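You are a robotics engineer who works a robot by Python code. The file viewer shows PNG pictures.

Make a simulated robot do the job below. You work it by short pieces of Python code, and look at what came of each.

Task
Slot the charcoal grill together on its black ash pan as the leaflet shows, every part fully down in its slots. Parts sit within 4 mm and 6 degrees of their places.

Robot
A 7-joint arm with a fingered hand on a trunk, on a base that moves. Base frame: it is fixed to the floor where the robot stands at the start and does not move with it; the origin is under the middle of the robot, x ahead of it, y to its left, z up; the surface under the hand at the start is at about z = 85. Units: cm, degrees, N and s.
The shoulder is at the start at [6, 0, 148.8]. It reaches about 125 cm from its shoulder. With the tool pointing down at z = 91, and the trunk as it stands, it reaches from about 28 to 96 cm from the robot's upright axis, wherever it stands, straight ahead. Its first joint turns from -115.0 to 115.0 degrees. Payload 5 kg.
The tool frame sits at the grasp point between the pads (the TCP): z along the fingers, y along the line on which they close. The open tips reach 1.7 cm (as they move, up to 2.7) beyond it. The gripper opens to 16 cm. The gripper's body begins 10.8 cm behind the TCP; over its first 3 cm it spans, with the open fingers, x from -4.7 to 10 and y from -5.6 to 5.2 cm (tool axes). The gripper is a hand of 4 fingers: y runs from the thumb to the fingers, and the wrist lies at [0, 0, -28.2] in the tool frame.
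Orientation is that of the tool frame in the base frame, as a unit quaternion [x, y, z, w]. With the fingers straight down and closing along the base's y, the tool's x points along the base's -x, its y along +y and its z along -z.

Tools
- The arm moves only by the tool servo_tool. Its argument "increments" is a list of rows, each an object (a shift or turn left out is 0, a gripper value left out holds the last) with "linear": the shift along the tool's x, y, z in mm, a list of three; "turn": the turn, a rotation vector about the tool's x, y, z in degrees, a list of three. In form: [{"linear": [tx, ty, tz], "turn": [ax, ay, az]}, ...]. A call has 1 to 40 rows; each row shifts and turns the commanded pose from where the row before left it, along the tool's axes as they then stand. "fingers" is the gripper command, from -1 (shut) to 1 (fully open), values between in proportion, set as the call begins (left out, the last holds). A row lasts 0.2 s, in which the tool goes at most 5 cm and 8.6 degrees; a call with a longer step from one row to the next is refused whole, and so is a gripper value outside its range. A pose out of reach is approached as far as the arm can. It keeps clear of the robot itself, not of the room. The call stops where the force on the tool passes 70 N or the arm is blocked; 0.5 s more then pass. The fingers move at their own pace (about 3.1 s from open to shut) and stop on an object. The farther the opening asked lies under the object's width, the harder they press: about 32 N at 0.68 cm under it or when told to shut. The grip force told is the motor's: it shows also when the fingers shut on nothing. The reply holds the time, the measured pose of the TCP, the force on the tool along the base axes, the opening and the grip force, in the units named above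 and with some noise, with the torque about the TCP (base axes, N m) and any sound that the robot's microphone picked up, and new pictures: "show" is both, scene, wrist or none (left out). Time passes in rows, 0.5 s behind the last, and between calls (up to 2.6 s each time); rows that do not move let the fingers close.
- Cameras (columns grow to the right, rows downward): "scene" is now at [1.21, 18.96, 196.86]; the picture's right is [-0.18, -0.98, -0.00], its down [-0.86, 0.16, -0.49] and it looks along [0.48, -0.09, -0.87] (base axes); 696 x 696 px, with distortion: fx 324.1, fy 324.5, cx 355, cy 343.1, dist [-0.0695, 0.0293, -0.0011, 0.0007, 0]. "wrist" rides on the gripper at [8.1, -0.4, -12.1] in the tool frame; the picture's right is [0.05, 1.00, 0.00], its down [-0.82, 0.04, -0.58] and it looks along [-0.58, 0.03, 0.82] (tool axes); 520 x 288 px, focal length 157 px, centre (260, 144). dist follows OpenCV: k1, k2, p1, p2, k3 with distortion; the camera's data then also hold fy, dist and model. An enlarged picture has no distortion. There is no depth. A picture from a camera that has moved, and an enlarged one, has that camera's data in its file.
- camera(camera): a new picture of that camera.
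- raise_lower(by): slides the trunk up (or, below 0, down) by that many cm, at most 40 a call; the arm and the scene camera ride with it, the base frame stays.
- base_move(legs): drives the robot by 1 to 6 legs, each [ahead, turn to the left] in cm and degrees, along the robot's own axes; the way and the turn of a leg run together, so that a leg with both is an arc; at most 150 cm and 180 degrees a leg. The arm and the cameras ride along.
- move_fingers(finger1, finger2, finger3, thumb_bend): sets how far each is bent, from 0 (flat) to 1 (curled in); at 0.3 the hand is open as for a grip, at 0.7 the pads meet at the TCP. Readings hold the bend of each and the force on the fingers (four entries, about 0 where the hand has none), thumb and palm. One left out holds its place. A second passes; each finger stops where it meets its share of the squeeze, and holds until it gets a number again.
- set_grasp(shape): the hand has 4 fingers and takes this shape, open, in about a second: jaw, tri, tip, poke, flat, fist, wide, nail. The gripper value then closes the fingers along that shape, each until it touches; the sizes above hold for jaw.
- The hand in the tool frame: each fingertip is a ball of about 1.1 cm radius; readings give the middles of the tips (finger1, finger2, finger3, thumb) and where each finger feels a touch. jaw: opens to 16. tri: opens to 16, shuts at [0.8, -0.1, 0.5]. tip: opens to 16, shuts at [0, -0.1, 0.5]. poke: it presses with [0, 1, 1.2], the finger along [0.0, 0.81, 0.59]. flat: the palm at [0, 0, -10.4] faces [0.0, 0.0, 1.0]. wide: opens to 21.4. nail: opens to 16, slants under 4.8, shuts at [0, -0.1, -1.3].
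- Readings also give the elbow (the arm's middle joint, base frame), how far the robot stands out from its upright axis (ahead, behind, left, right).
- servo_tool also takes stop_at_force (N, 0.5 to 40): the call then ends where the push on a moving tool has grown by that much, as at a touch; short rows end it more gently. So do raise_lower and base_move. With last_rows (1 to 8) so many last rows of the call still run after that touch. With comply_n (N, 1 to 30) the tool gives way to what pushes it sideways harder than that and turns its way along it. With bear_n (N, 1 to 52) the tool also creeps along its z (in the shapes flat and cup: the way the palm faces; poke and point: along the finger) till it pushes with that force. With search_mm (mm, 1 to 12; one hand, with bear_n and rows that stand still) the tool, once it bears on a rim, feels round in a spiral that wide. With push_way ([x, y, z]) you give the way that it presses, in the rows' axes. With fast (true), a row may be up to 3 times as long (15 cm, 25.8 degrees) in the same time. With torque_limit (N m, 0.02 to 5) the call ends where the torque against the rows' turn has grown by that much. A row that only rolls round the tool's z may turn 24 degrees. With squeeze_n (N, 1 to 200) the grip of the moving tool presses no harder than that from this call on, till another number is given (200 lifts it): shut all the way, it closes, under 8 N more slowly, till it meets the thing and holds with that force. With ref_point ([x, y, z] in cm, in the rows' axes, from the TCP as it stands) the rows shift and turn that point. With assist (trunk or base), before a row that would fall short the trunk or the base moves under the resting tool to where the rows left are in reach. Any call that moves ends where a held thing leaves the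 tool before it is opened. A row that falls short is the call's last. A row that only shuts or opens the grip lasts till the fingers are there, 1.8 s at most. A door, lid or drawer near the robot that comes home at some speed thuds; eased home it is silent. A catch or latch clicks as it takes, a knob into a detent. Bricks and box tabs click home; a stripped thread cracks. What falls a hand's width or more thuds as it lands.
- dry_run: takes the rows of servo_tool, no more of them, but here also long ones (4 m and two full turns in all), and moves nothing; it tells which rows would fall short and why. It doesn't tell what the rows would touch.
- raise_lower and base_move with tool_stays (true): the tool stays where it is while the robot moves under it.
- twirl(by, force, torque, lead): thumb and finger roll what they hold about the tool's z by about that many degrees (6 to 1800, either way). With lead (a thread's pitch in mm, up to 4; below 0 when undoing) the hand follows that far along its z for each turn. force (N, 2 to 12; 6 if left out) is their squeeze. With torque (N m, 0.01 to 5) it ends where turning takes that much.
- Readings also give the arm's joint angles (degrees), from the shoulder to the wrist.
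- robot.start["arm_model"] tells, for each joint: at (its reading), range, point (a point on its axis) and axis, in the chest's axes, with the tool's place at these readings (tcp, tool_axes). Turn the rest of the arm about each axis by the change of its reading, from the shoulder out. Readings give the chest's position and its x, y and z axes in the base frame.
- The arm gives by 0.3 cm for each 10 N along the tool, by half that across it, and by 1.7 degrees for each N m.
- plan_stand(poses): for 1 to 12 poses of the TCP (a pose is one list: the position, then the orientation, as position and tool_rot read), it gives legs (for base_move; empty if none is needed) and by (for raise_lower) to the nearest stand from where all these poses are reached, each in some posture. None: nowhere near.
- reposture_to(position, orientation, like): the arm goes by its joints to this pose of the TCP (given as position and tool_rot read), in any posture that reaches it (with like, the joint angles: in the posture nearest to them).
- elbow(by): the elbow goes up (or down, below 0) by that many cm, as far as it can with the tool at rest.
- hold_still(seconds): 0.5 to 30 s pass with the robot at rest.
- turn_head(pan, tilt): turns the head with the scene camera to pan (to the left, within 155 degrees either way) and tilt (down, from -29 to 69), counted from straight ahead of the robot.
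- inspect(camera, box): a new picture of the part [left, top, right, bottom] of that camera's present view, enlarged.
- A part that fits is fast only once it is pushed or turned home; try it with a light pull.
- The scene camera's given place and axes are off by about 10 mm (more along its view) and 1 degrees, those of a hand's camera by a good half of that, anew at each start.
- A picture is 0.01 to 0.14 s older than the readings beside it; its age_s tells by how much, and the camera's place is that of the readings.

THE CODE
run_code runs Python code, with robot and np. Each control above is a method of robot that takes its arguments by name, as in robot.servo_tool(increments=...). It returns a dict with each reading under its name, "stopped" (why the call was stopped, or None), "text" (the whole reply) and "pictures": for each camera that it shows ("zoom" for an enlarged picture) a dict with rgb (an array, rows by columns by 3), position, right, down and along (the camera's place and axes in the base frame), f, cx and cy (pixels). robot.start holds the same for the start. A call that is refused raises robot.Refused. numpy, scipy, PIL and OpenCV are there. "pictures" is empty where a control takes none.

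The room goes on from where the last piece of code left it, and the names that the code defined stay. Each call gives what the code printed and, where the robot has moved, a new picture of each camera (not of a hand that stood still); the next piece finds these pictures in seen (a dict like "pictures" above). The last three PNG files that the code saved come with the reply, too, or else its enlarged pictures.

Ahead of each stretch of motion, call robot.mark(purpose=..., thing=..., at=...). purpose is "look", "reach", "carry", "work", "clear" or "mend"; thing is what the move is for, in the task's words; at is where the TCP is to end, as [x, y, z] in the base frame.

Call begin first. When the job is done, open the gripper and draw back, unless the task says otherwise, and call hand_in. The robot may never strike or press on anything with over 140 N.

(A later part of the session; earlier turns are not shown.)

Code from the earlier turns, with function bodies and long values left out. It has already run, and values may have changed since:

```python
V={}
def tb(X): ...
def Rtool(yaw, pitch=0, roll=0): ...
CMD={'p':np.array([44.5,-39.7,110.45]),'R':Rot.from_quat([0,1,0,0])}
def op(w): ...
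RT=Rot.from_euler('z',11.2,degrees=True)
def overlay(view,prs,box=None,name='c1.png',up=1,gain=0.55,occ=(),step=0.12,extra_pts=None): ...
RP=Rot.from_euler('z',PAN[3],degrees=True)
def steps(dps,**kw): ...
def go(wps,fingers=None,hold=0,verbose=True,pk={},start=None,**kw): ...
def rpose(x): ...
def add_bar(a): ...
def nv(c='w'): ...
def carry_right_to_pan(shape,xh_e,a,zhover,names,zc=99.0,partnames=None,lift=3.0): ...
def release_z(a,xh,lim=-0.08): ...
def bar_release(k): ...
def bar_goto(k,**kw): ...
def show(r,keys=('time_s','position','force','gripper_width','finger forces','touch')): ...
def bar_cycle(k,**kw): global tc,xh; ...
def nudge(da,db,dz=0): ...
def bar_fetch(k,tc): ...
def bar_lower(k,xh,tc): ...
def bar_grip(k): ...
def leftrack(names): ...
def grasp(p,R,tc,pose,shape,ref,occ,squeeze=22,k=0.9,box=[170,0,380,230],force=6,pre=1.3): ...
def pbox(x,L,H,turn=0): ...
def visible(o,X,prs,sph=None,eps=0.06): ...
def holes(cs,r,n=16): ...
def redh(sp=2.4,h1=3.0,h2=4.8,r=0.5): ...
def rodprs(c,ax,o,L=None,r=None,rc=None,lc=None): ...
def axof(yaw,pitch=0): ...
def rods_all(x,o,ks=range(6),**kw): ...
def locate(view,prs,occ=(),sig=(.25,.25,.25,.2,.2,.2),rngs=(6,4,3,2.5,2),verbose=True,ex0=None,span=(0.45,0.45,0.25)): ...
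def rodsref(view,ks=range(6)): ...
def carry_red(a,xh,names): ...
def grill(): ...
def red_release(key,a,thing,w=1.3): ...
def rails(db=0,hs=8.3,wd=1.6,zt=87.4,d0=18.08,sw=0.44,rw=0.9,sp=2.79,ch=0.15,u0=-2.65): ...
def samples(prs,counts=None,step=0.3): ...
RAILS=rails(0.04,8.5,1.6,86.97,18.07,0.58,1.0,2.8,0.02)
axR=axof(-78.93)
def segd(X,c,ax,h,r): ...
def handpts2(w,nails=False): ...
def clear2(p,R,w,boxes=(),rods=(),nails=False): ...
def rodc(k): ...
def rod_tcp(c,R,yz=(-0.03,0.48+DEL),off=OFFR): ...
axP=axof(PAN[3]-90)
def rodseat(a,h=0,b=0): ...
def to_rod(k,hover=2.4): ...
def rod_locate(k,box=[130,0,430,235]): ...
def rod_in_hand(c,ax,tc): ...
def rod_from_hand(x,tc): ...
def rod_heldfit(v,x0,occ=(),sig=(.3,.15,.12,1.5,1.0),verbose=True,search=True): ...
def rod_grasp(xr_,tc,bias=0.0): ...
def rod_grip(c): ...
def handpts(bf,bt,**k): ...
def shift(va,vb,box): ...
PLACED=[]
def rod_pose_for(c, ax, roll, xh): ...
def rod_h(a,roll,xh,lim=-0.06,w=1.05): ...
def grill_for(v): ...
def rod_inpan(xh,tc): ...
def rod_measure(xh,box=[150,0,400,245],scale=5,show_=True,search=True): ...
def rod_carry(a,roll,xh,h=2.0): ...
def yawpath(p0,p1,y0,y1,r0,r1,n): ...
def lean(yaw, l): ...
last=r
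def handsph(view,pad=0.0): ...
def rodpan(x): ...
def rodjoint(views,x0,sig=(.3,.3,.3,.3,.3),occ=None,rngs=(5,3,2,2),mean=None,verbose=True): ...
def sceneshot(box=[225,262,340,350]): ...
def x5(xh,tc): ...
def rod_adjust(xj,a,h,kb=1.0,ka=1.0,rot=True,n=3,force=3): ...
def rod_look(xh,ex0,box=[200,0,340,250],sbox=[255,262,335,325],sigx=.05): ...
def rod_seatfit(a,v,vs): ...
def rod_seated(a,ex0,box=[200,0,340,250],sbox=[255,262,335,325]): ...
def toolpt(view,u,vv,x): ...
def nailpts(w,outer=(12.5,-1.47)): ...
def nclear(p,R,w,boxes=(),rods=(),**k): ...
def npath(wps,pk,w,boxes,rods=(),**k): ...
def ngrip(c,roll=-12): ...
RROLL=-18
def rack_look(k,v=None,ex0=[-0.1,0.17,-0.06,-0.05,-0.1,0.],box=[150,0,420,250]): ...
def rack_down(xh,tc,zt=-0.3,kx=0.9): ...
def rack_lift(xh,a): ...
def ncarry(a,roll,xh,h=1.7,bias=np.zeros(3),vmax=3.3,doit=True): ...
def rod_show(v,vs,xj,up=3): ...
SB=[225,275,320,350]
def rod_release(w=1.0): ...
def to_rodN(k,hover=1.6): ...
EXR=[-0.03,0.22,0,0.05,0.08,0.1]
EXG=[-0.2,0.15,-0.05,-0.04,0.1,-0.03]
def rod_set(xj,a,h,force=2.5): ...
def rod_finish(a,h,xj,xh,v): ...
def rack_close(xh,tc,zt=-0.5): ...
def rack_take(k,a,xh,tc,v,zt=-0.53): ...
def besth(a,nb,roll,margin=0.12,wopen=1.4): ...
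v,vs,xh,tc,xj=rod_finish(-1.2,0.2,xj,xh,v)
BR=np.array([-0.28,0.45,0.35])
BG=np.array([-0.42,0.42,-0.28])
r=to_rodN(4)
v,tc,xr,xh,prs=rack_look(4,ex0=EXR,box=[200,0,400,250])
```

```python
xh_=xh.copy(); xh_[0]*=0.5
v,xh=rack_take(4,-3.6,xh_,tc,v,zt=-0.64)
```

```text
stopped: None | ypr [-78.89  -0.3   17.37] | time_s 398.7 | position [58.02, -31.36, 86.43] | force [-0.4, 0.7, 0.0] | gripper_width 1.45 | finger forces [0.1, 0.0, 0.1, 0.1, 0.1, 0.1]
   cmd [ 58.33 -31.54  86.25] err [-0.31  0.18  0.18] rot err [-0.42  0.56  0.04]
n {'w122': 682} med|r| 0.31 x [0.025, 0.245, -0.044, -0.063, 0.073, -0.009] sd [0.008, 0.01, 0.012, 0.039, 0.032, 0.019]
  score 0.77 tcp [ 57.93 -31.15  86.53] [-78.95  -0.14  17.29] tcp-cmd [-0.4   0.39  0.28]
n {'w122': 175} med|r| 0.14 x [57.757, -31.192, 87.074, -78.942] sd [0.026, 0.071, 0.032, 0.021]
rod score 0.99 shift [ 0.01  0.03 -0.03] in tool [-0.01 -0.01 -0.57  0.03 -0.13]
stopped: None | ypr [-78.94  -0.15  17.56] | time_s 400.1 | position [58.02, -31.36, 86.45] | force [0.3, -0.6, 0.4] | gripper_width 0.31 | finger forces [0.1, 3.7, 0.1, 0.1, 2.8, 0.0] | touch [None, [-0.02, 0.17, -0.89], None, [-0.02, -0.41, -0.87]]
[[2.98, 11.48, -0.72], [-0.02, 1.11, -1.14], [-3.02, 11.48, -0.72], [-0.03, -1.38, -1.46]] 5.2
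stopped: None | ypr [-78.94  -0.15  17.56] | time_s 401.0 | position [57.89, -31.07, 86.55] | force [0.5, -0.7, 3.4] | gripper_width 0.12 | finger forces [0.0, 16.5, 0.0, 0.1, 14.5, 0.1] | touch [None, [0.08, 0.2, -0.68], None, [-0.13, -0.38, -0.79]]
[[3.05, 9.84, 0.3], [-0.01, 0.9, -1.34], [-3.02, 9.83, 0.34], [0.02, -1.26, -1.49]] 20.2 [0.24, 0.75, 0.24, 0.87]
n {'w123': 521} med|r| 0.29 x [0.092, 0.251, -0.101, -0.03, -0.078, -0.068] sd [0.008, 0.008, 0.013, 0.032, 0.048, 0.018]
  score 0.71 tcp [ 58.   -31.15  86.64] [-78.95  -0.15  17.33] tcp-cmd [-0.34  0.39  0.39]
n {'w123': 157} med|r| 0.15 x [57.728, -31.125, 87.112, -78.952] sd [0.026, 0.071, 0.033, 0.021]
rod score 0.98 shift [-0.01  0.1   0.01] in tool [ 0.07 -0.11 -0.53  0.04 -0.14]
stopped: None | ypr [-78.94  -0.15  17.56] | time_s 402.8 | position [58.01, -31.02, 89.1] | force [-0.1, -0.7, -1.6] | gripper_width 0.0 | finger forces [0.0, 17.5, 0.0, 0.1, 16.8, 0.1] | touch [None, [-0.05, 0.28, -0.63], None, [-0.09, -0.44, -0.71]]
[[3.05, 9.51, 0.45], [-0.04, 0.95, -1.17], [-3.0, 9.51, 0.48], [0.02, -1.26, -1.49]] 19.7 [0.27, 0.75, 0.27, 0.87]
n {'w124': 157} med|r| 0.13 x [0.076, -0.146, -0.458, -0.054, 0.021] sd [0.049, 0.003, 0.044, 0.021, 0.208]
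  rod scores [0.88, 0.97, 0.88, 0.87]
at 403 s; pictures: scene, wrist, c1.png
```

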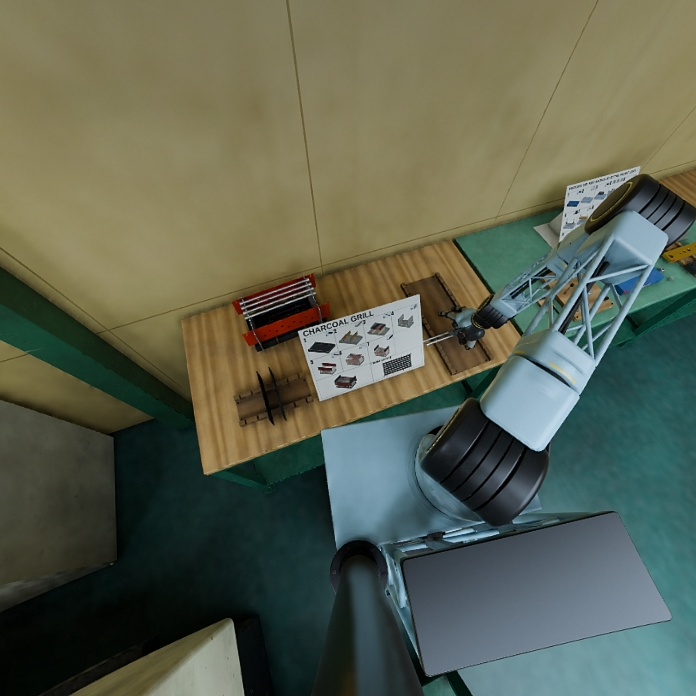

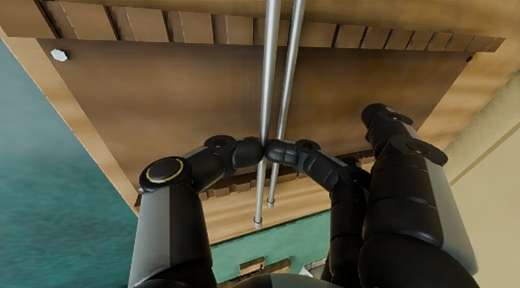

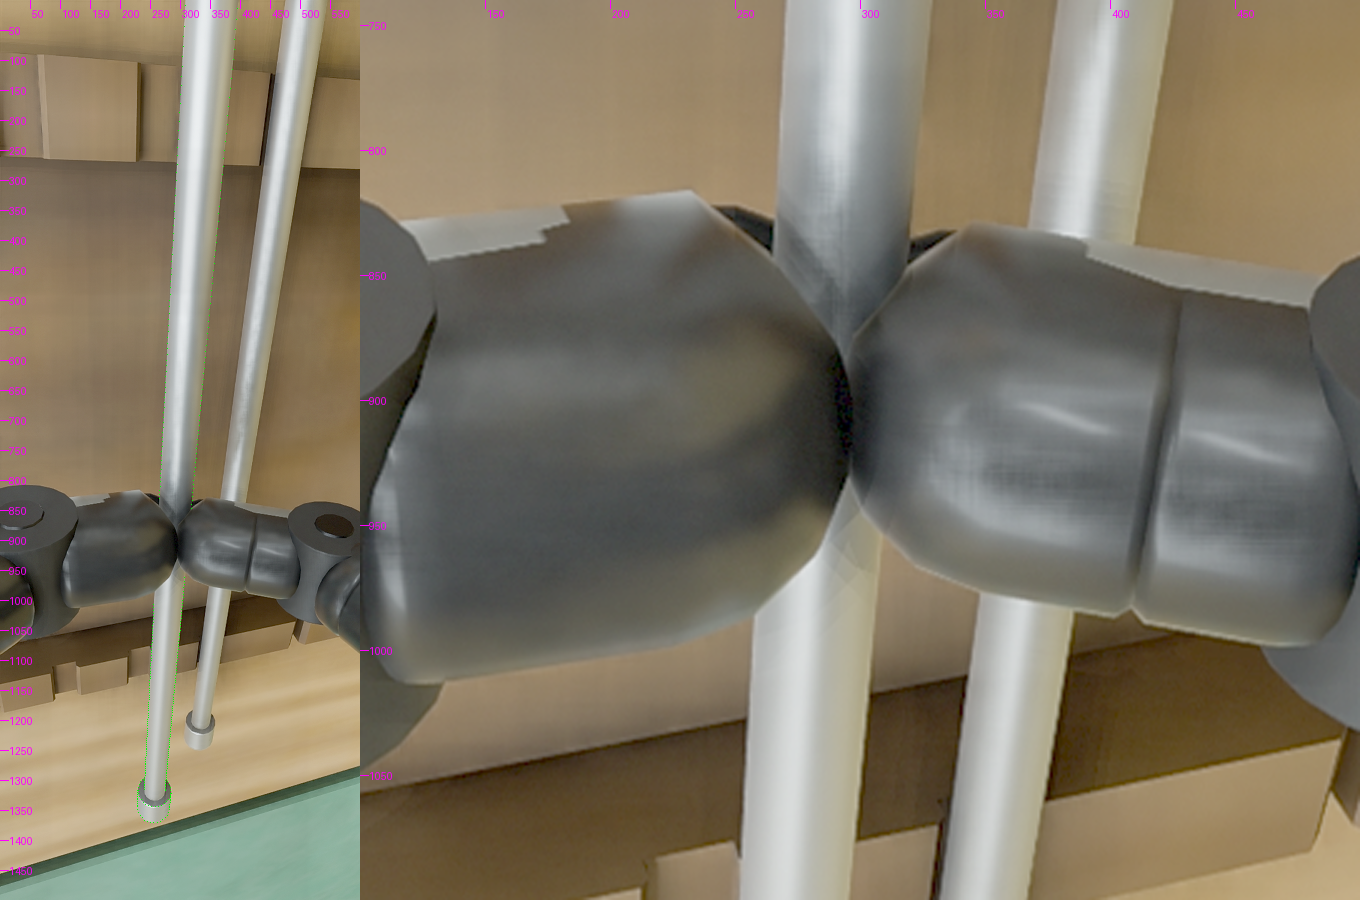

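```python
r=ncarry(-3.6,-11.5,xh,h=1.75,bias=BG)
if not r['stopped']:
    v,vs,xh,tc,xj=rod_look(xh,EXG,sbox=SB); rod_show(v,vs,xj)
    def hmin(a,xj,tc,margin=0.1,wopen=1.0):
        for h in np.arange(0,2.0,0.05):
            p=tc[0]+RP.apply([a-xj[0],-xj[1],h-xj[2]]); tips=last['fingertips']
            cs=[nclear(p,tc[1],w_,['RWF','RWN'],[(rodseat(b_),axP) for b_ in PLACED],outer=o_) for w_,o_ in ((0.03,tuple(tips[0][1:])),(0.03,tuple(tips[2][1:])),(wopen,(12.5,-1.47)))]
            if min(min(v_ for k_,v_ in c_.items() if k_!='low') for c_ in cs)>margin: print(cs); return h
    print('lowest h',hmin(-3.6,xj,tc))
```

```text
rows 35 {'leaf': 5.75, 'RWF': 1.72, 'RWN': 1.27, 'EWR': 2.41, 'EWL': 9.14, 'wall': 11.5, 'rod0': 1.39, 'rod1': 2.5, 'rod2': 2.75, 'rod3': 1.55, 'low': 88.67}
rod clearance {'leaf': 3.54, 'RWF': 10.58, 'RWN': 4.02, 'EWR': 1.13, 'EWL': 1.15}
stopped: None | ypr [-74.82  -0.02  10.56] | time_s 410.4 | position [74.12, 34.15, 100.48] | force [-0.4, -0.6, -0.8] | gripper_width 0.0 | finger forces [0.0, 18.6, 0.1, 0.0, 17.3, 0.1] | touch [None, [-0.09, 0.2, -0.64], None, [-0.01, -0.44, -0.71]]
   cmd [ 74.27  33.66 100.71] err [-0.15  0.49 -0.23] rot err [-0.26  0.91  0.4 ]
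[[3.05, 9.51, 0.45], [-0.04, 0.95, -1.17], [-3.0, 9.51, 0.48], [0.02, -1.26, -1.49]] 20.1 [0.27, 0.75, 0.27, 0.87]
n {'w125': 1702} med|r| 0.37 x [-0.157, 0.1, 0.036, 0.104, 0.039, 0.029] sd [0.007, 0.013, 0.007, 0.029, 0.019, 0.013]
  score 0.81 tcp [ 73.9   34.09 100.56] [-74.88   0.08  10.5 ] tcp-cmd [-0.37  0.43 -0.15]
in hand [ 0.09 -0.15 -0.57 -0.13 -0.54] wrist only [-3.57  0.    2.   -0.13  0.13]
n {'s126': 1385} med|r| 0.31 x [-0.006, 0.038, 0.008, 0.0, -0.007, -0.019] sd [0.03, 0.04, 0.019, 0.01, 0.01, 0.027]
rod joint n {'w125': 385, 's126': 206} med 0.34 a,b,h,da,dz [-3.527, -0.082, 1.827, -0.097, 0.004] sd [0.005, 0.016, 0.013, 0.007, 0.016]
[{'RWF': 1.03, 'RWN': 0.27, 'rod0': 0.23, 'rod1': 1.51, 'rod2': 1.83, 'rod3': 0.76, 'low': 99.32}, {'RWF': 1.01, 'RWN': 0.27, 'rod0': 0.2, 'rod1': 1.5, 'rod2': 1.83, 'rod3': 0.76, 'low': 99.32}, {'RWF': 2.69, 'RWN': 0.14, 'rod0': 3.44, 'rod1': 3.06, 'rod2': 1.75, 'rod3': 0.6, 'low': 99.25}]
lowest h 0.9500000000000001
at 410 s; pictures: scene, wrist, c1.png
```

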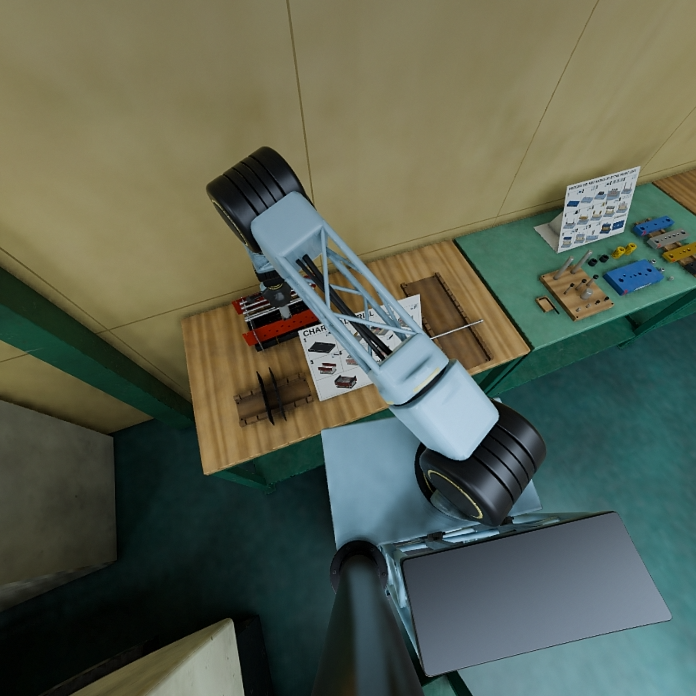

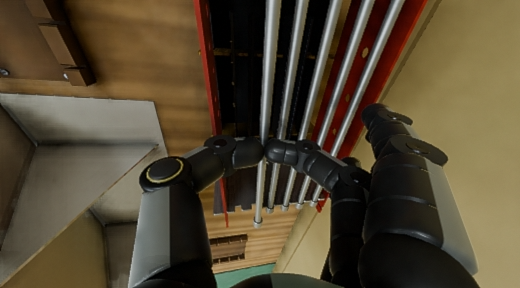

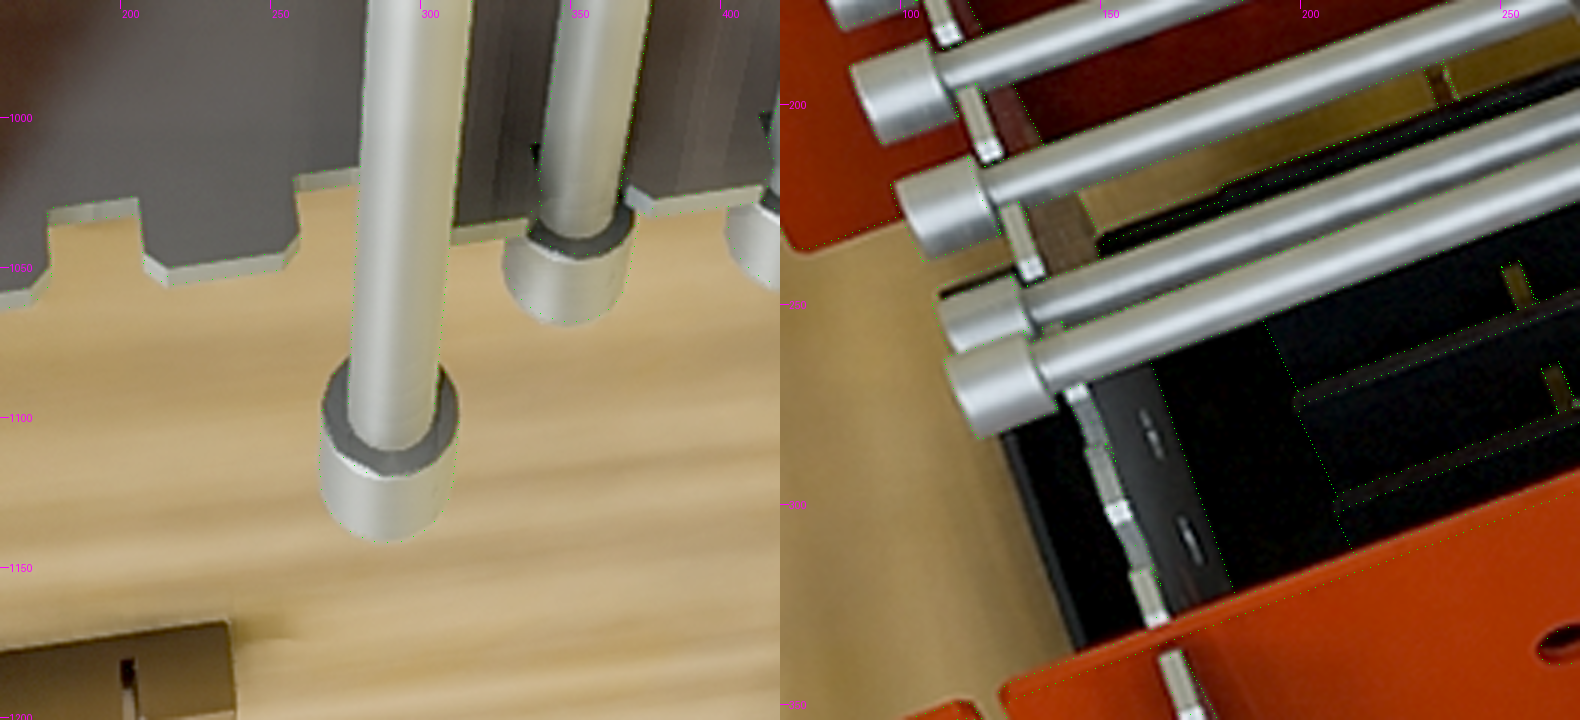

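```python
xj_=xj.copy(); xj_[1]=-0.06
r=rod_adjust(xj_,-3.6,0.95)
v,vs,xh,tc,xj=rod_look(xh,V[v]['ex'],sbox=SB); rod_show(v,vs,xj)
```

```text
stopped: None | ypr [-75.39   0.04  10.56] | time_s 411.4 | position [74.05, 34.08, 99.53] | force [-0.4, 0.1, -0.1] | gripper_width 0.0 | finger forces [0.0, 18.6, 0.0, 0.1, 18.6, 0.0] | touch [None, [0.0, 0.25, -0.65], None, [0.03, -0.38, -0.54]]
   cmd [74.19 33.7  99.83] err [-0.14  0.38 -0.3 ] rot err [-0.19  0.93  0.23]
n {'w127': 1622} med|r| 0.40 x [-0.189, -0.004, -0.024, 0.12, 0.062, 0.084] sd [0.006, 0.012, 0.006, 0.029, 0.019, 0.013]
  score 0.81 tcp [73.83 34.07 99.67] [-75.37   0.06  10.47] tcp-cmd [-0.35  0.37 -0.16]
in hand [ 0.1  -0.15 -0.58 -0.13 -0.54] wrist only [-3.64  0.02  1.12 -0.02  0.12]
n {'s128': 1348} med|r| 0.31 x [-0.007, 0.034, 0.007, 0.0, -0.006, -0.019] sd [0.03, 0.041, 0.019, 0.01, 0.01, 0.028]
rod joint n {'w127': 386, 's128': 206} med 0.33 a,b,h,da,dz [-3.6, -0.082, 0.953, 0.007, 0.012] sd [0.005, 0.015, 0.013, 0.007, 0.015]
at 411 s; pictures: scene, wrist, c3.png
```

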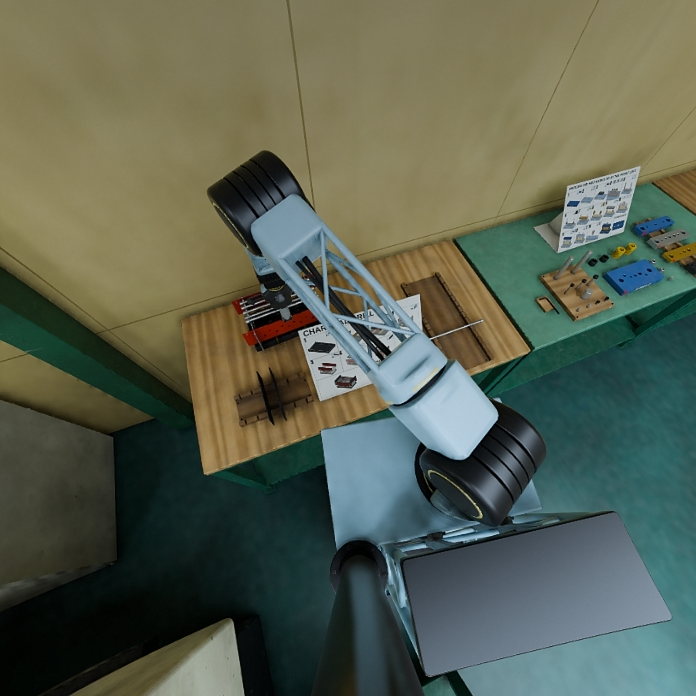

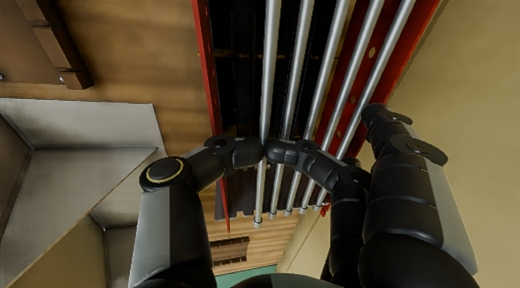

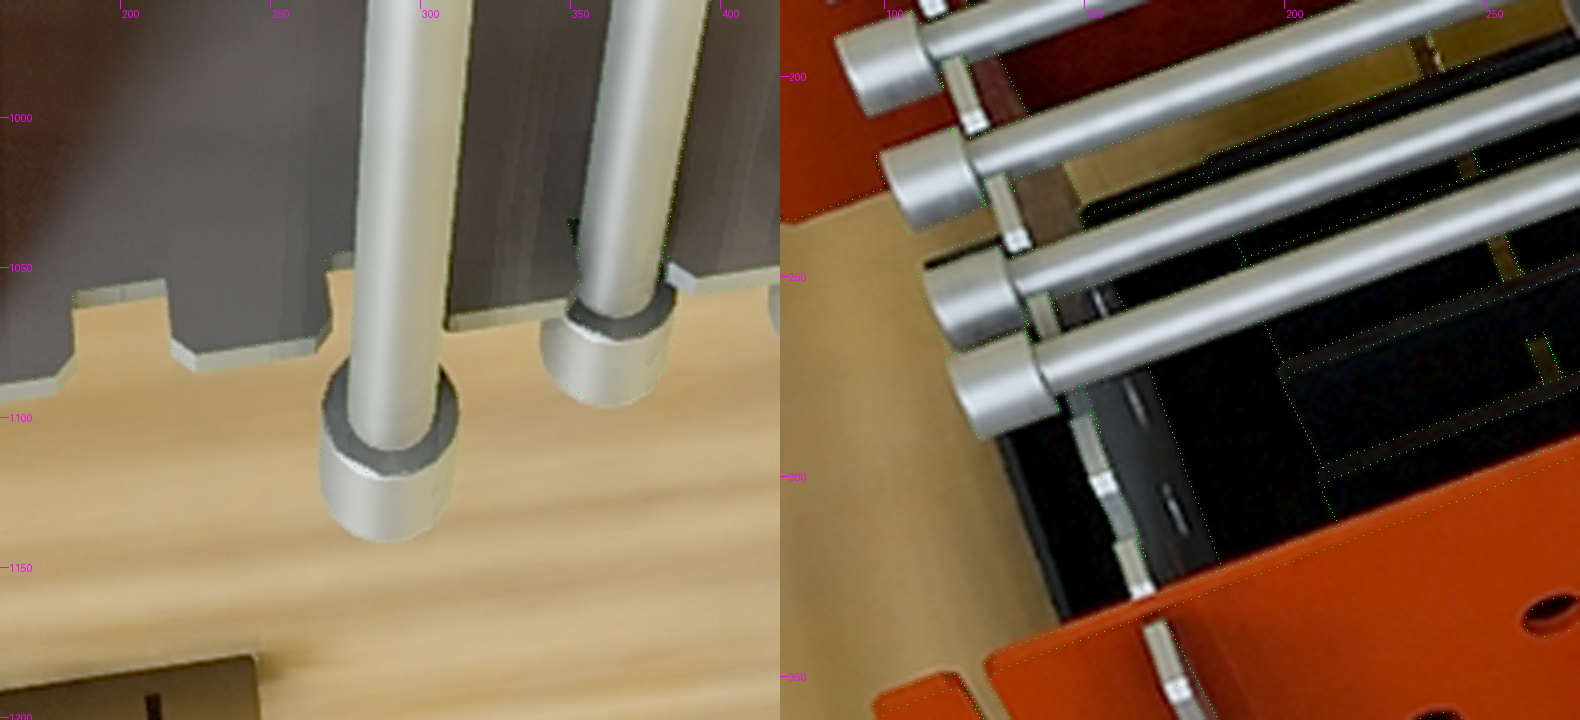

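```python
r=steps([RP.apply([-0.02,0.05,0])])
rod_release(1.0); v,vs,tc,xj=rod_seated(-3.6,V[v]['ex'],sbox=SB)
```

```text
stopped: None | ypr [-75.39   0.04  10.56] | time_s 411.9 | position [73.96, 34.11, 99.61] | force [0.5, 0.2, -1.0] | gripper_width 0.0 | finger forces [0.0, 18.8, 0.0, 0.0, 17.7, 0.1] | touch [None, [0.05, 0.24, -0.64], None, [0.01, -0.42, -0.58]]
stopped: None | ypr [-75.39   0.06  10.4 ] | time_s 413.5 | position [74.06, 34.14, 99.72] | force [0.7, 0.3, 2.7] | gripper_width 1.04 | finger forces [0.0, 0.0, 0.0, 0.0, 3.0, 0.0] | touch [None, None, None, [-0.04, -4.56, -0.76]]
[[3.05, 9.51, 0.45], [0.04, 1.44, -1.22], [-3.0, 9.51, 0.48], [-0.01, -1.97, -1.52]]
n {'w129': 1742} med|r| 0.42 x [-0.193, 0.008, 0.174, -0.099, 0.149, 0.06] sd [0.006, 0.013, 0.007, 0.028, 0.018, 0.013]
  score 0.83 tcp [73.73 34.07 99.75] [-75.39   0.01  10.19] tcp-cmd [-0.42  0.33 -0.09]
n {'s130': 1353} med|r| 0.29 x [-0.013, 0.041, 0.011, 0.001, -0.008, -0.024] sd [0.03, 0.04, 0.019, 0.01, 0.01, 0.027]
rod joint n {'w129': 417, 's130': 216} med 0.23 a,b,h,da,dz [-3.557, -0.067, 0.015, 0.017, -0.001] sd [0.004, 0.016, 0.013, 0.007, 0.016]
scores [1.95, 1.69, 1.94]
at 414 s; pictures: scene, wrist, c2.png
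```

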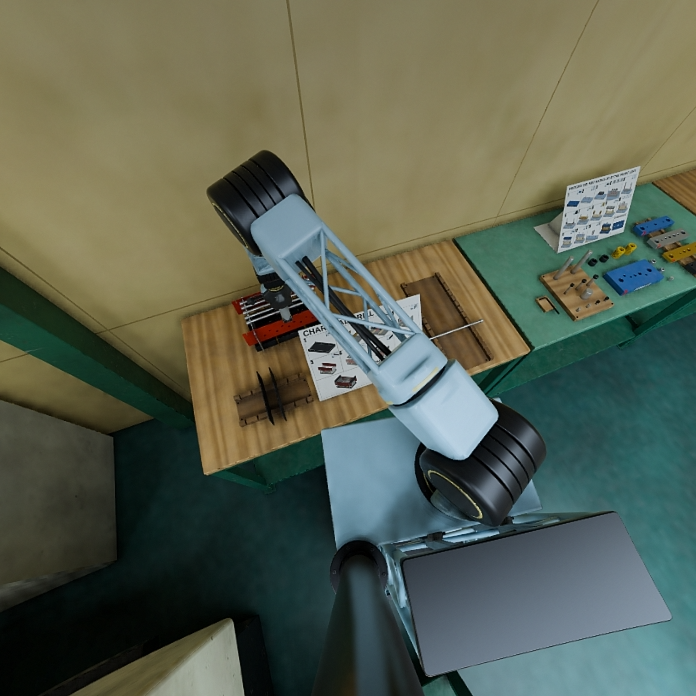

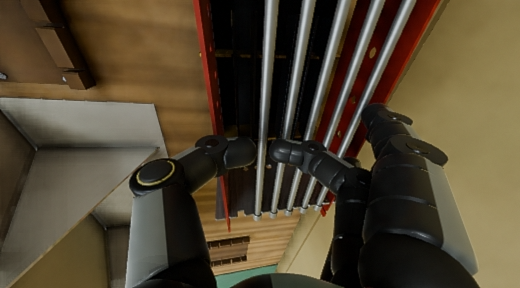

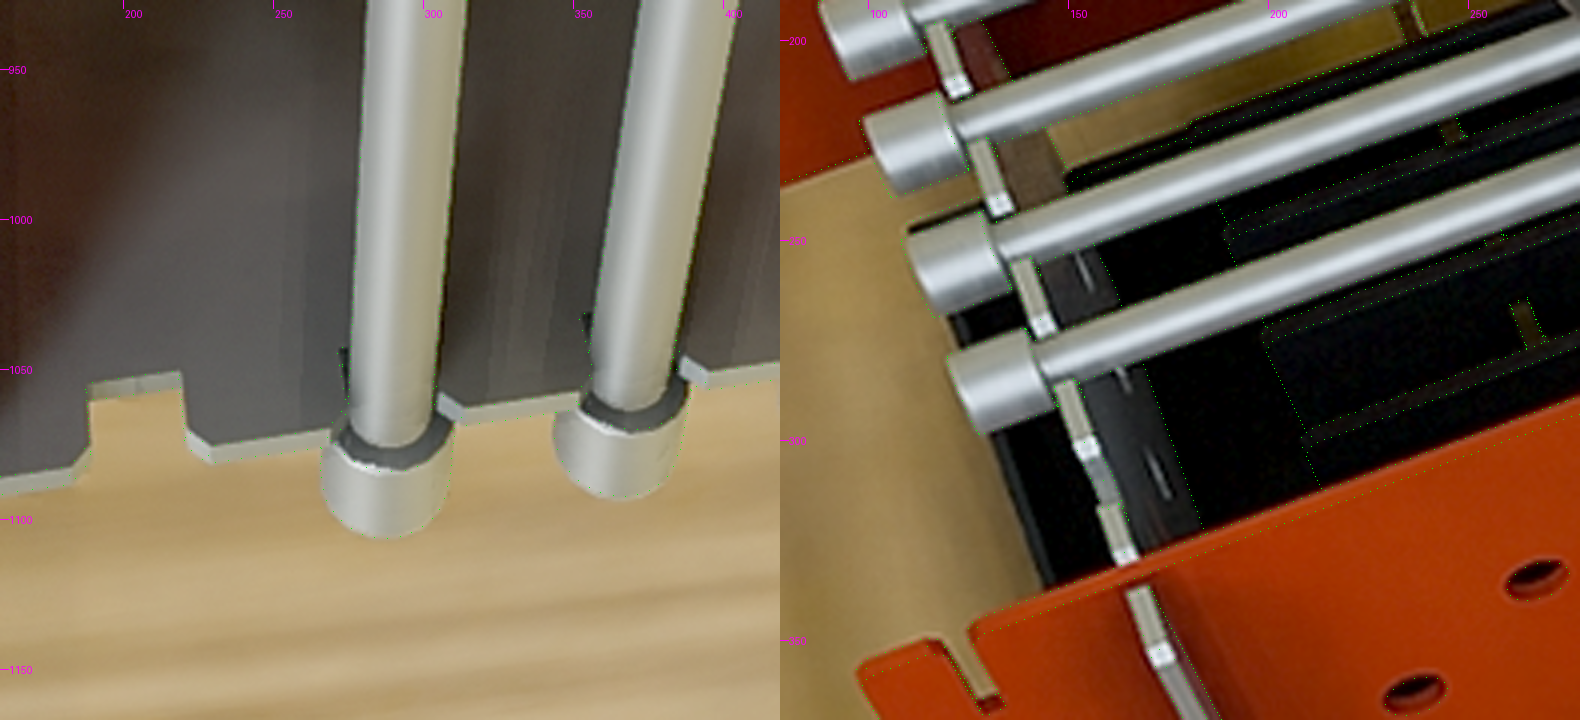

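```python
PLACED.append(-3.6)
def to_rodN(k,hover=1.6,fingers=None):
    p,R=ngrip(rodc(k),RROLL); p=p-BR; up=R.apply([0,0,-1]); P=CMD['p']; d0=tb(P)[0]
    P1=np.array([P[0],P[1],103.0])
    wps=[(P1,CMD['R']),(RT.apply([max(d0-2,76),-2,103.3]),Rtool(-77,0,-13)),(RT.apply([73,-41,100]),Rtool(-78.9,0,-16)),(p+up*(hover+4)+[0,0,0.5],R),(p+up*hover,R)]
    pk=dict(vmax=4.6,wmax=8.2,acc=0.7,v0=0.5,v1=0.3,blend=[1.4,6,9,2.2])
    c,rows=npath(wps,pk,1.4,['leaf','RWN','RWF','EWR','baseR','wall'],[(rodc(j),axR) for j in range(k,6)]+[(rodseat(a),axP) for a in PLACED[-2:]])
    assert c['leaf']>2.5 and c['wall']>2 and c['EWR']>1 and c['rod0']>0.3
    robot.mark(purpose='reach',thing='rod',at=[float(x) for x in p+BR])
    return go(wps,pk=pk,hold=1,fingers=fingers)
BR=np.array([-0.33,0.38,0.28])
r=to_rodN(5,fingers=op(1.45)); print(r['fingertips'])
v,tc,xr,xh,prs=rack_look(5,ex0=EXR,box=[170,0,420,250])
overlay(v,prs+RAILS,box=[0,0,1250,1200],up=0.8,name='c1.png')
```

```text
rows 27 {'leaf': 5.27, 'RWN': 0.58, 'RWF': 3.47, 'EWR': 3.16, 'baseR': 1.97, 'wall': 10.03, 'rod0': 0.83, 'rod1': 1.05, 'rod2': 0.61, 'low': 87.2}
stopped: None | ypr [-78.71  -0.24  17.3 ] | time_s 419.6 | position [60.09, -30.88, 88.02] | force [0.3, -0.9, 0.4] | gripper_width 1.5 | finger forces [0.0, 0.0, 0.0, 0.0, 0.0, 0.0]
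   cmd [ 60.5  -31.13  87.95] err [-0.41  0.25  0.07] rot err [-0.37  0.64  0.22]
[[3.03, 12.58, -1.52], [0.0, 1.78, -1.21], [-2.97, 12.3, -1.46], [0.08, -1.97, -1.41]]
n {'w131': 698} med|r| 0.52 x [0.135, 0.266, 0.124, 0.251, 0.1, -0.021] sd [0.006, 0.009, 0.01, 0.03, 0.024, 0.015]
  score 0.72 tcp [ 59.98 -30.7   88.15] [-78.83   0.05  17.15] tcp-cmd [-0.52  0.43  0.2 ]
n {'w131': 177} med|r| 0.12 x [60.495, -30.625, 87.076, -78.971] sd [0.027, 0.067, 0.036, 0.022]
rod score 0.98 shift [ 0.01  0.06 -0.02] in tool [-0.03  0.18  1.18  0.12  0.09]
at 420 s; pictures: scene, wrist, c1.png
```

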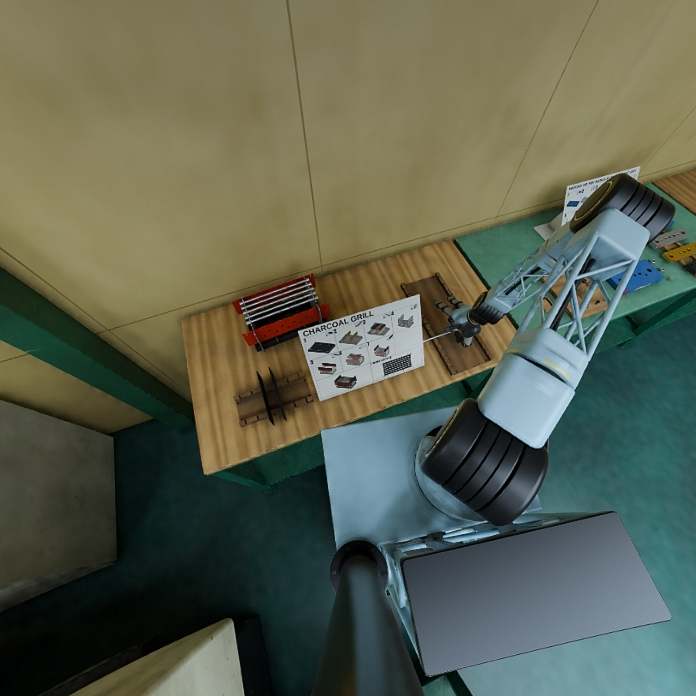

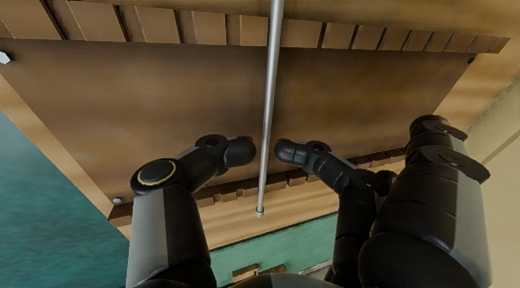

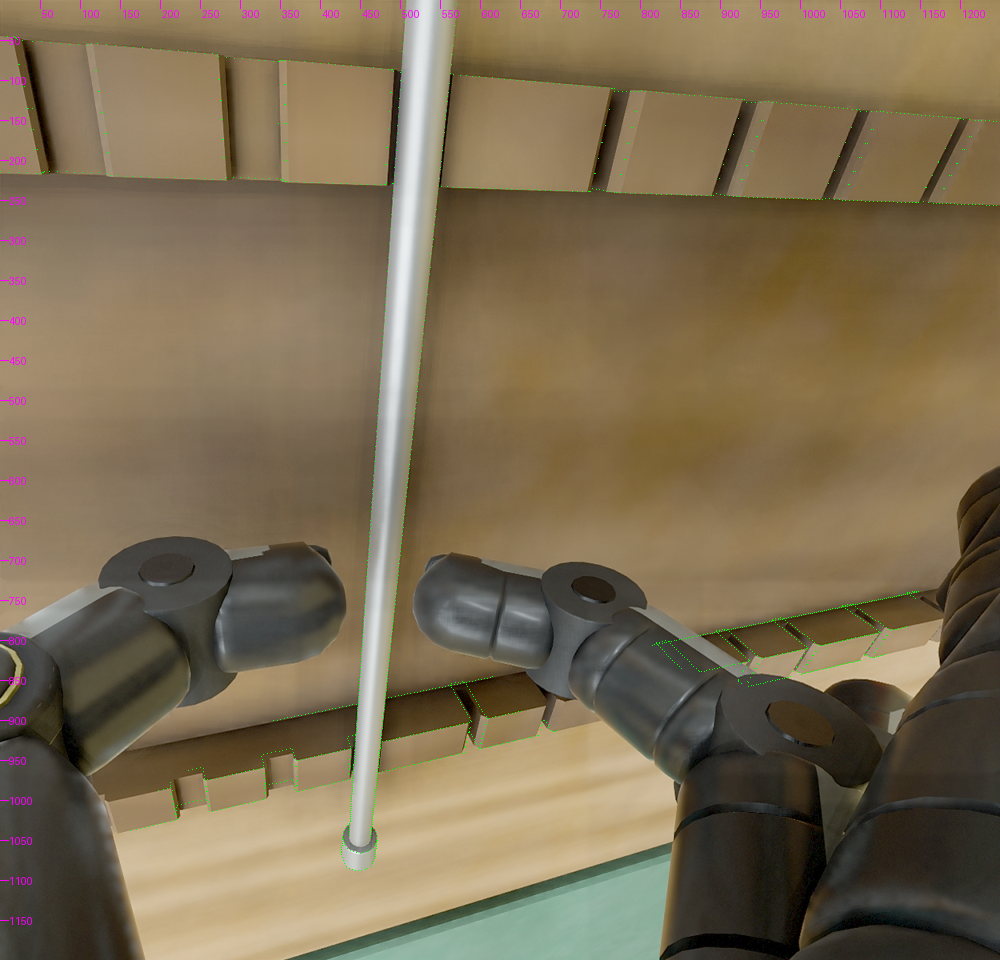

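```python
xh_=xh.copy(); xh_[1]-=0.06
v,xh=rack_take(5,-6,xh_,tc,v,zt=-0.58)
```

```text
stopped: None | ypr [-78.67   0.02  17.08] | time_s 420.7 | position [60.91, -30.73, 86.42] | force [0.5, 0.3, -0.3] | gripper_width 1.5 | finger forces [0.1, 0.0, 0.1, 0.0, 0.1, 0.0]
   cmd [ 61.16 -31.02  86.31] err [-0.25  0.29  0.11] rot err [-0.16  0.91  0.26]
n {'w132': 562} med|r| 0.47 x [0.015, 0.195, -0.053, 0.337, 0.089, 0.059] sd [0.006, 0.009, 0.011, 0.033, 0.031, 0.018]
  score 0.72 tcp [ 60.8  -30.65  86.52] [-78.8    0.17  17.07] tcp-cmd [-0.36  0.38  0.21]
n {'w132': 173} med|r| 0.14 x [60.492, -30.602, 87.076, -78.961] sd [0.026, 0.07, 0.032, 0.021]
rod score 0.99 shift [ 0.01  0.08 -0.02] in tool [ 0.11 -0.12 -0.61  0.1   0.21]
stopped: None | ypr [-78.79  -0.23  17.31] | time_s 422.1 | position [60.81, -30.75, 86.45] | force [-0.2, 0.8, 1.8] | gripper_width 0.21 | finger forces [0.0, 4.0, 0.1, 0.0, 3.2, 0.1] | touch [None, [-0.02, 0.23, -0.94], None, [-0.02, -0.55, -1.06]]
[[2.97, 11.54, -0.74], [0.05, 0.98, -1.24], [-3.05, 11.38, -0.59], [0.05, -1.49, -1.38]] 5.1
stopped: None | ypr [-78.94  -0.21  17.31] | time_s 423.0 | position [60.79, -30.74, 86.66] | force [-2.0, 0.7, 4.2] | gripper_width 0.01 | finger forces [0.0, 15.5, 0.0, 0.1, 16.7, 0.0] | touch [None, [-0.01, 0.15, -0.82], None, [0.05, -0.4, -0.82]]
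[[2.96, 9.74, 0.24], [0.0, 0.89, -1.2], [-2.99, 9.91, 0.32], [0.03, -1.25, -1.53]] 19.8 [0.25, 0.75, 0.23, 0.87]
n {'w133': 463} med|r| 0.38 x [0.014, 0.149, -0.025, 0.238, -0.061, -0.001] sd [0.01, 0.012, 0.015, 0.046, 0.055, 0.02]
  score 0.74 tcp [ 60.74 -30.69  86.69] [-78.84   0.04  17.19] tcp-cmd [-0.42  0.33  0.38]
n {'w133': 157} med|r| 0.12 x [60.495, -30.625, 87.076, -78.96] sd [0.026, 0.071, 0.033, 0.021]
rod score 0.99 shift [ 0.01  0.06 -0.02] in tool [ 0.11 -0.11 -0.44  0.11  0.07]
stopped: None | ypr [-78.94  -0.21  17.31] | time_s 424.7 | position [60.78, -30.54, 89.13] | force [-0.3, -0.8, -1.1] | gripper_width 0.0 | finger forces [0.0, 16.0, 0.0, 0.1, 17.3, 0.0] | touch [None, [0.01, 0.21, -0.69], None, [0.0, -0.4, -0.68]]
[[3.03, 9.52, 0.38], [0.0, 0.89, -1.2], [-2.96, 9.42, 0.44], [0.03, -1.25, -1.53]] 20.0 [0.26, 0.75, 0.27, 0.87]
n {'w134': 153} med|r| 0.15 x [0.108, -0.099, -0.334, 0.027, 0.485] sd [0.049, 0.004, 0.048, 0.022, 0.225]
  rod scores [0.86, 0.94, 0.86, 0.84]
at 425 s; pictures: scene, wrist, c1.png
```

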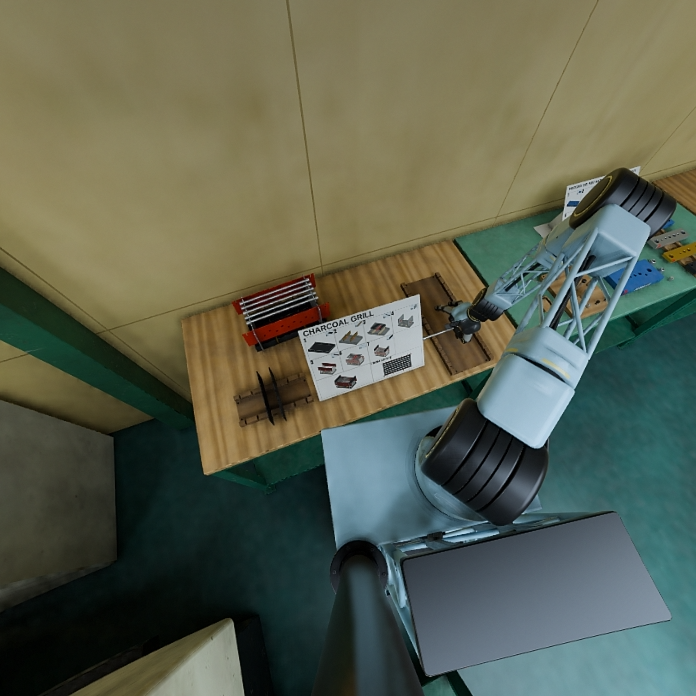

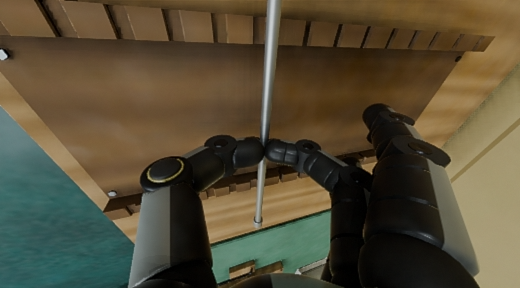

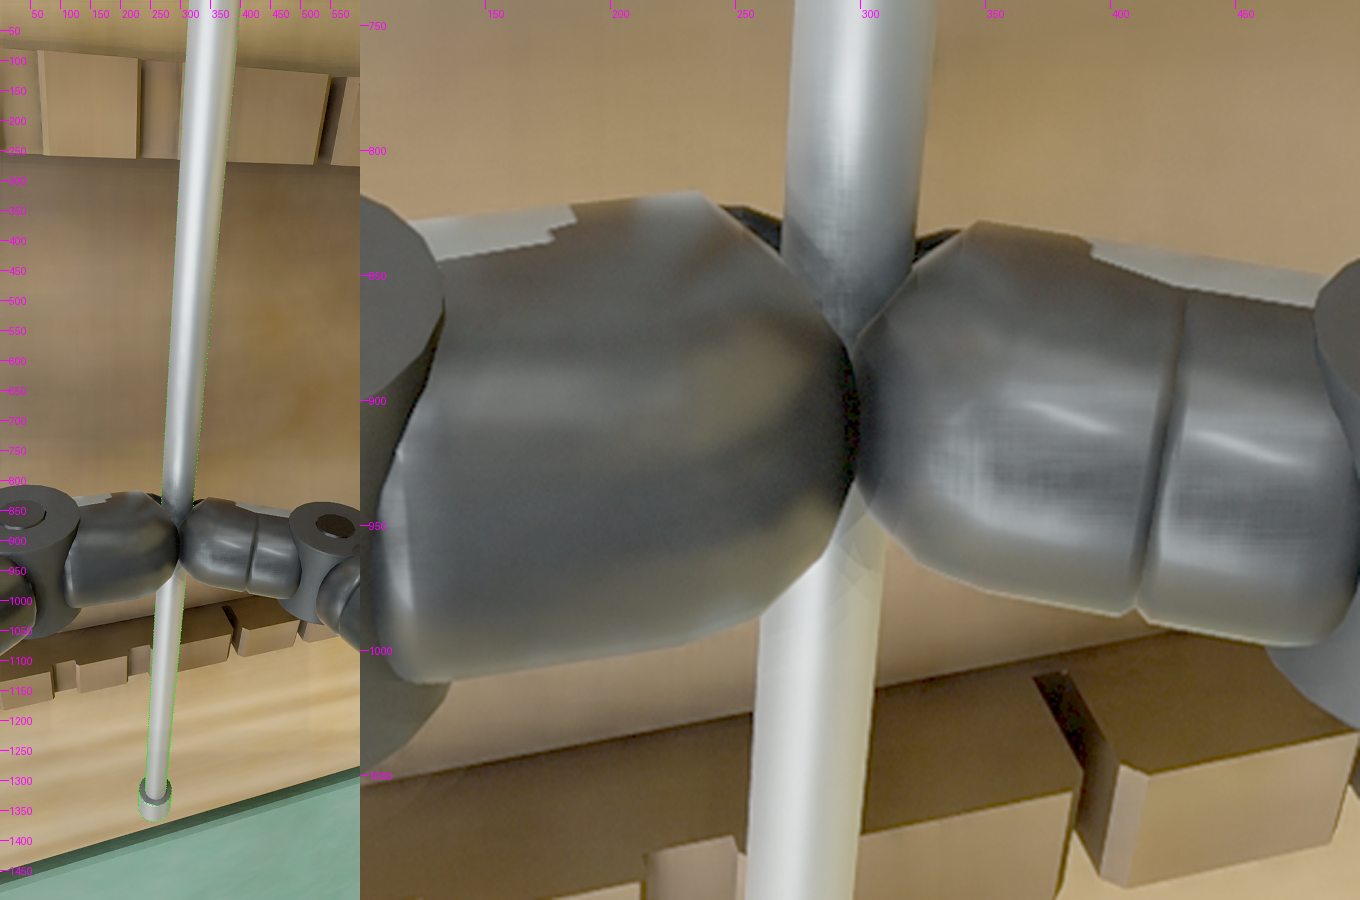

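```python
xh[2]=-0.42; xh[4]=0.1
r=ncarry(-6,-9.8,xh,h=1.85,bias=np.array([-0.38,0.42,-0.17]))
if not r['stopped']:
    v,vs,xh,tc,xj=rod_look(xh,EXG,sbox=SB); rod_show(v,vs,xj)
    print('lowest h',hmin(-6,xj,tc))
```

```text
rows 34 {'leaf': 5.4, 'RWF': 3.16, 'RWN': 0.94, 'EWR': 2.44, 'EWL': 9.1, 'wall': 13.87, 'rod0': 1.84, 'rod1': 1.12, 'rod2': 2.26, 'rod3': 2.68, 'rod4': 1.56, 'low': 88.72}
rod clearance {'leaf': 5.54, 'RWF': 13.01, 'RWN': 1.94, 'EWR': 1.13, 'EWL': 1.13}
stopped: None | ypr [-74.99   0.12   9.01] | time_s 431.8 | position [71.68, 33.37, 100.36] | force [-0.4, 0.2, -1.0] | gripper_width 0.0 | finger forces [0.1, 16.6, 0.0, 0.0, 18.1, 0.0] | touch [None, [0.09, 0.2, -0.63], None, [-0.04, -0.41, -0.56]]
   cmd [ 71.85  33.   100.72] err [-0.17  0.37 -0.36] rot err [-0.08  0.79  0.23]
[[3.03, 9.52, 0.38], [0.0, 0.89, -1.2], [-2.96, 9.42, 0.44], [0.03, -1.25, -1.53]] 20.1 [0.26, 0.75, 0.27, 0.87]
n {'w135': 1521} med|r| 0.39 x [-0.308, -0.154, 0.034, 0.104, -0.15, 0.142] sd [0.006, 0.017, 0.009, 0.038, 0.019, 0.014]
  score 0.82 tcp [ 71.4   33.4  100.52] [-75.04   0.32   8.94] tcp-cmd [-0.45  0.4  -0.2 ]
in hand [ 0.12 -0.11 -0.46 -0.07 -0.1 ] wrist only [-6.08  0.01  1.86 -0.06  0.09]
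n {'s136': 1390} med|r| 0.35 x [-0.015, 0.039, 0.009, 0.0, -0.008, -0.013] sd [0.03, 0.041, 0.019, 0.01, 0.01, 0.028]
rod joint n {'w135': 383, 's136': 211} med 0.13 a,b,h,da,dz [-6.076, -0.029, 1.84, -0.06, 0.094] sd [0.004, 0.015, 0.013, 0.006, 0.015]
[{'RWF': 3.0, 'RWN': 0.23, 'rod0': 1.43, 'rod1': 0.37, 'rod2': 1.61, 'rod3': 2.06, 'rod4': 1.03, 'low': 99.69}, {'RWF': 3.06, 'RWN': 0.23, 'rod0': 1.42, 'rod1': 0.3, 'rod2': 1.49, 'rod3': 2.06, 'rod4': 1.03, 'low': 99.69}, {'RWF': 2.91, 'RWN': 0.14, 'rod0': 2.68, 'rod1': 3.48, 'rod2': 3.21, 'rod3': 1.98, 'rod4': 0.89, 'low': 99.63}]
lowest h 1.35
at 432 s; pictures: scene, wrist, c2.png
```

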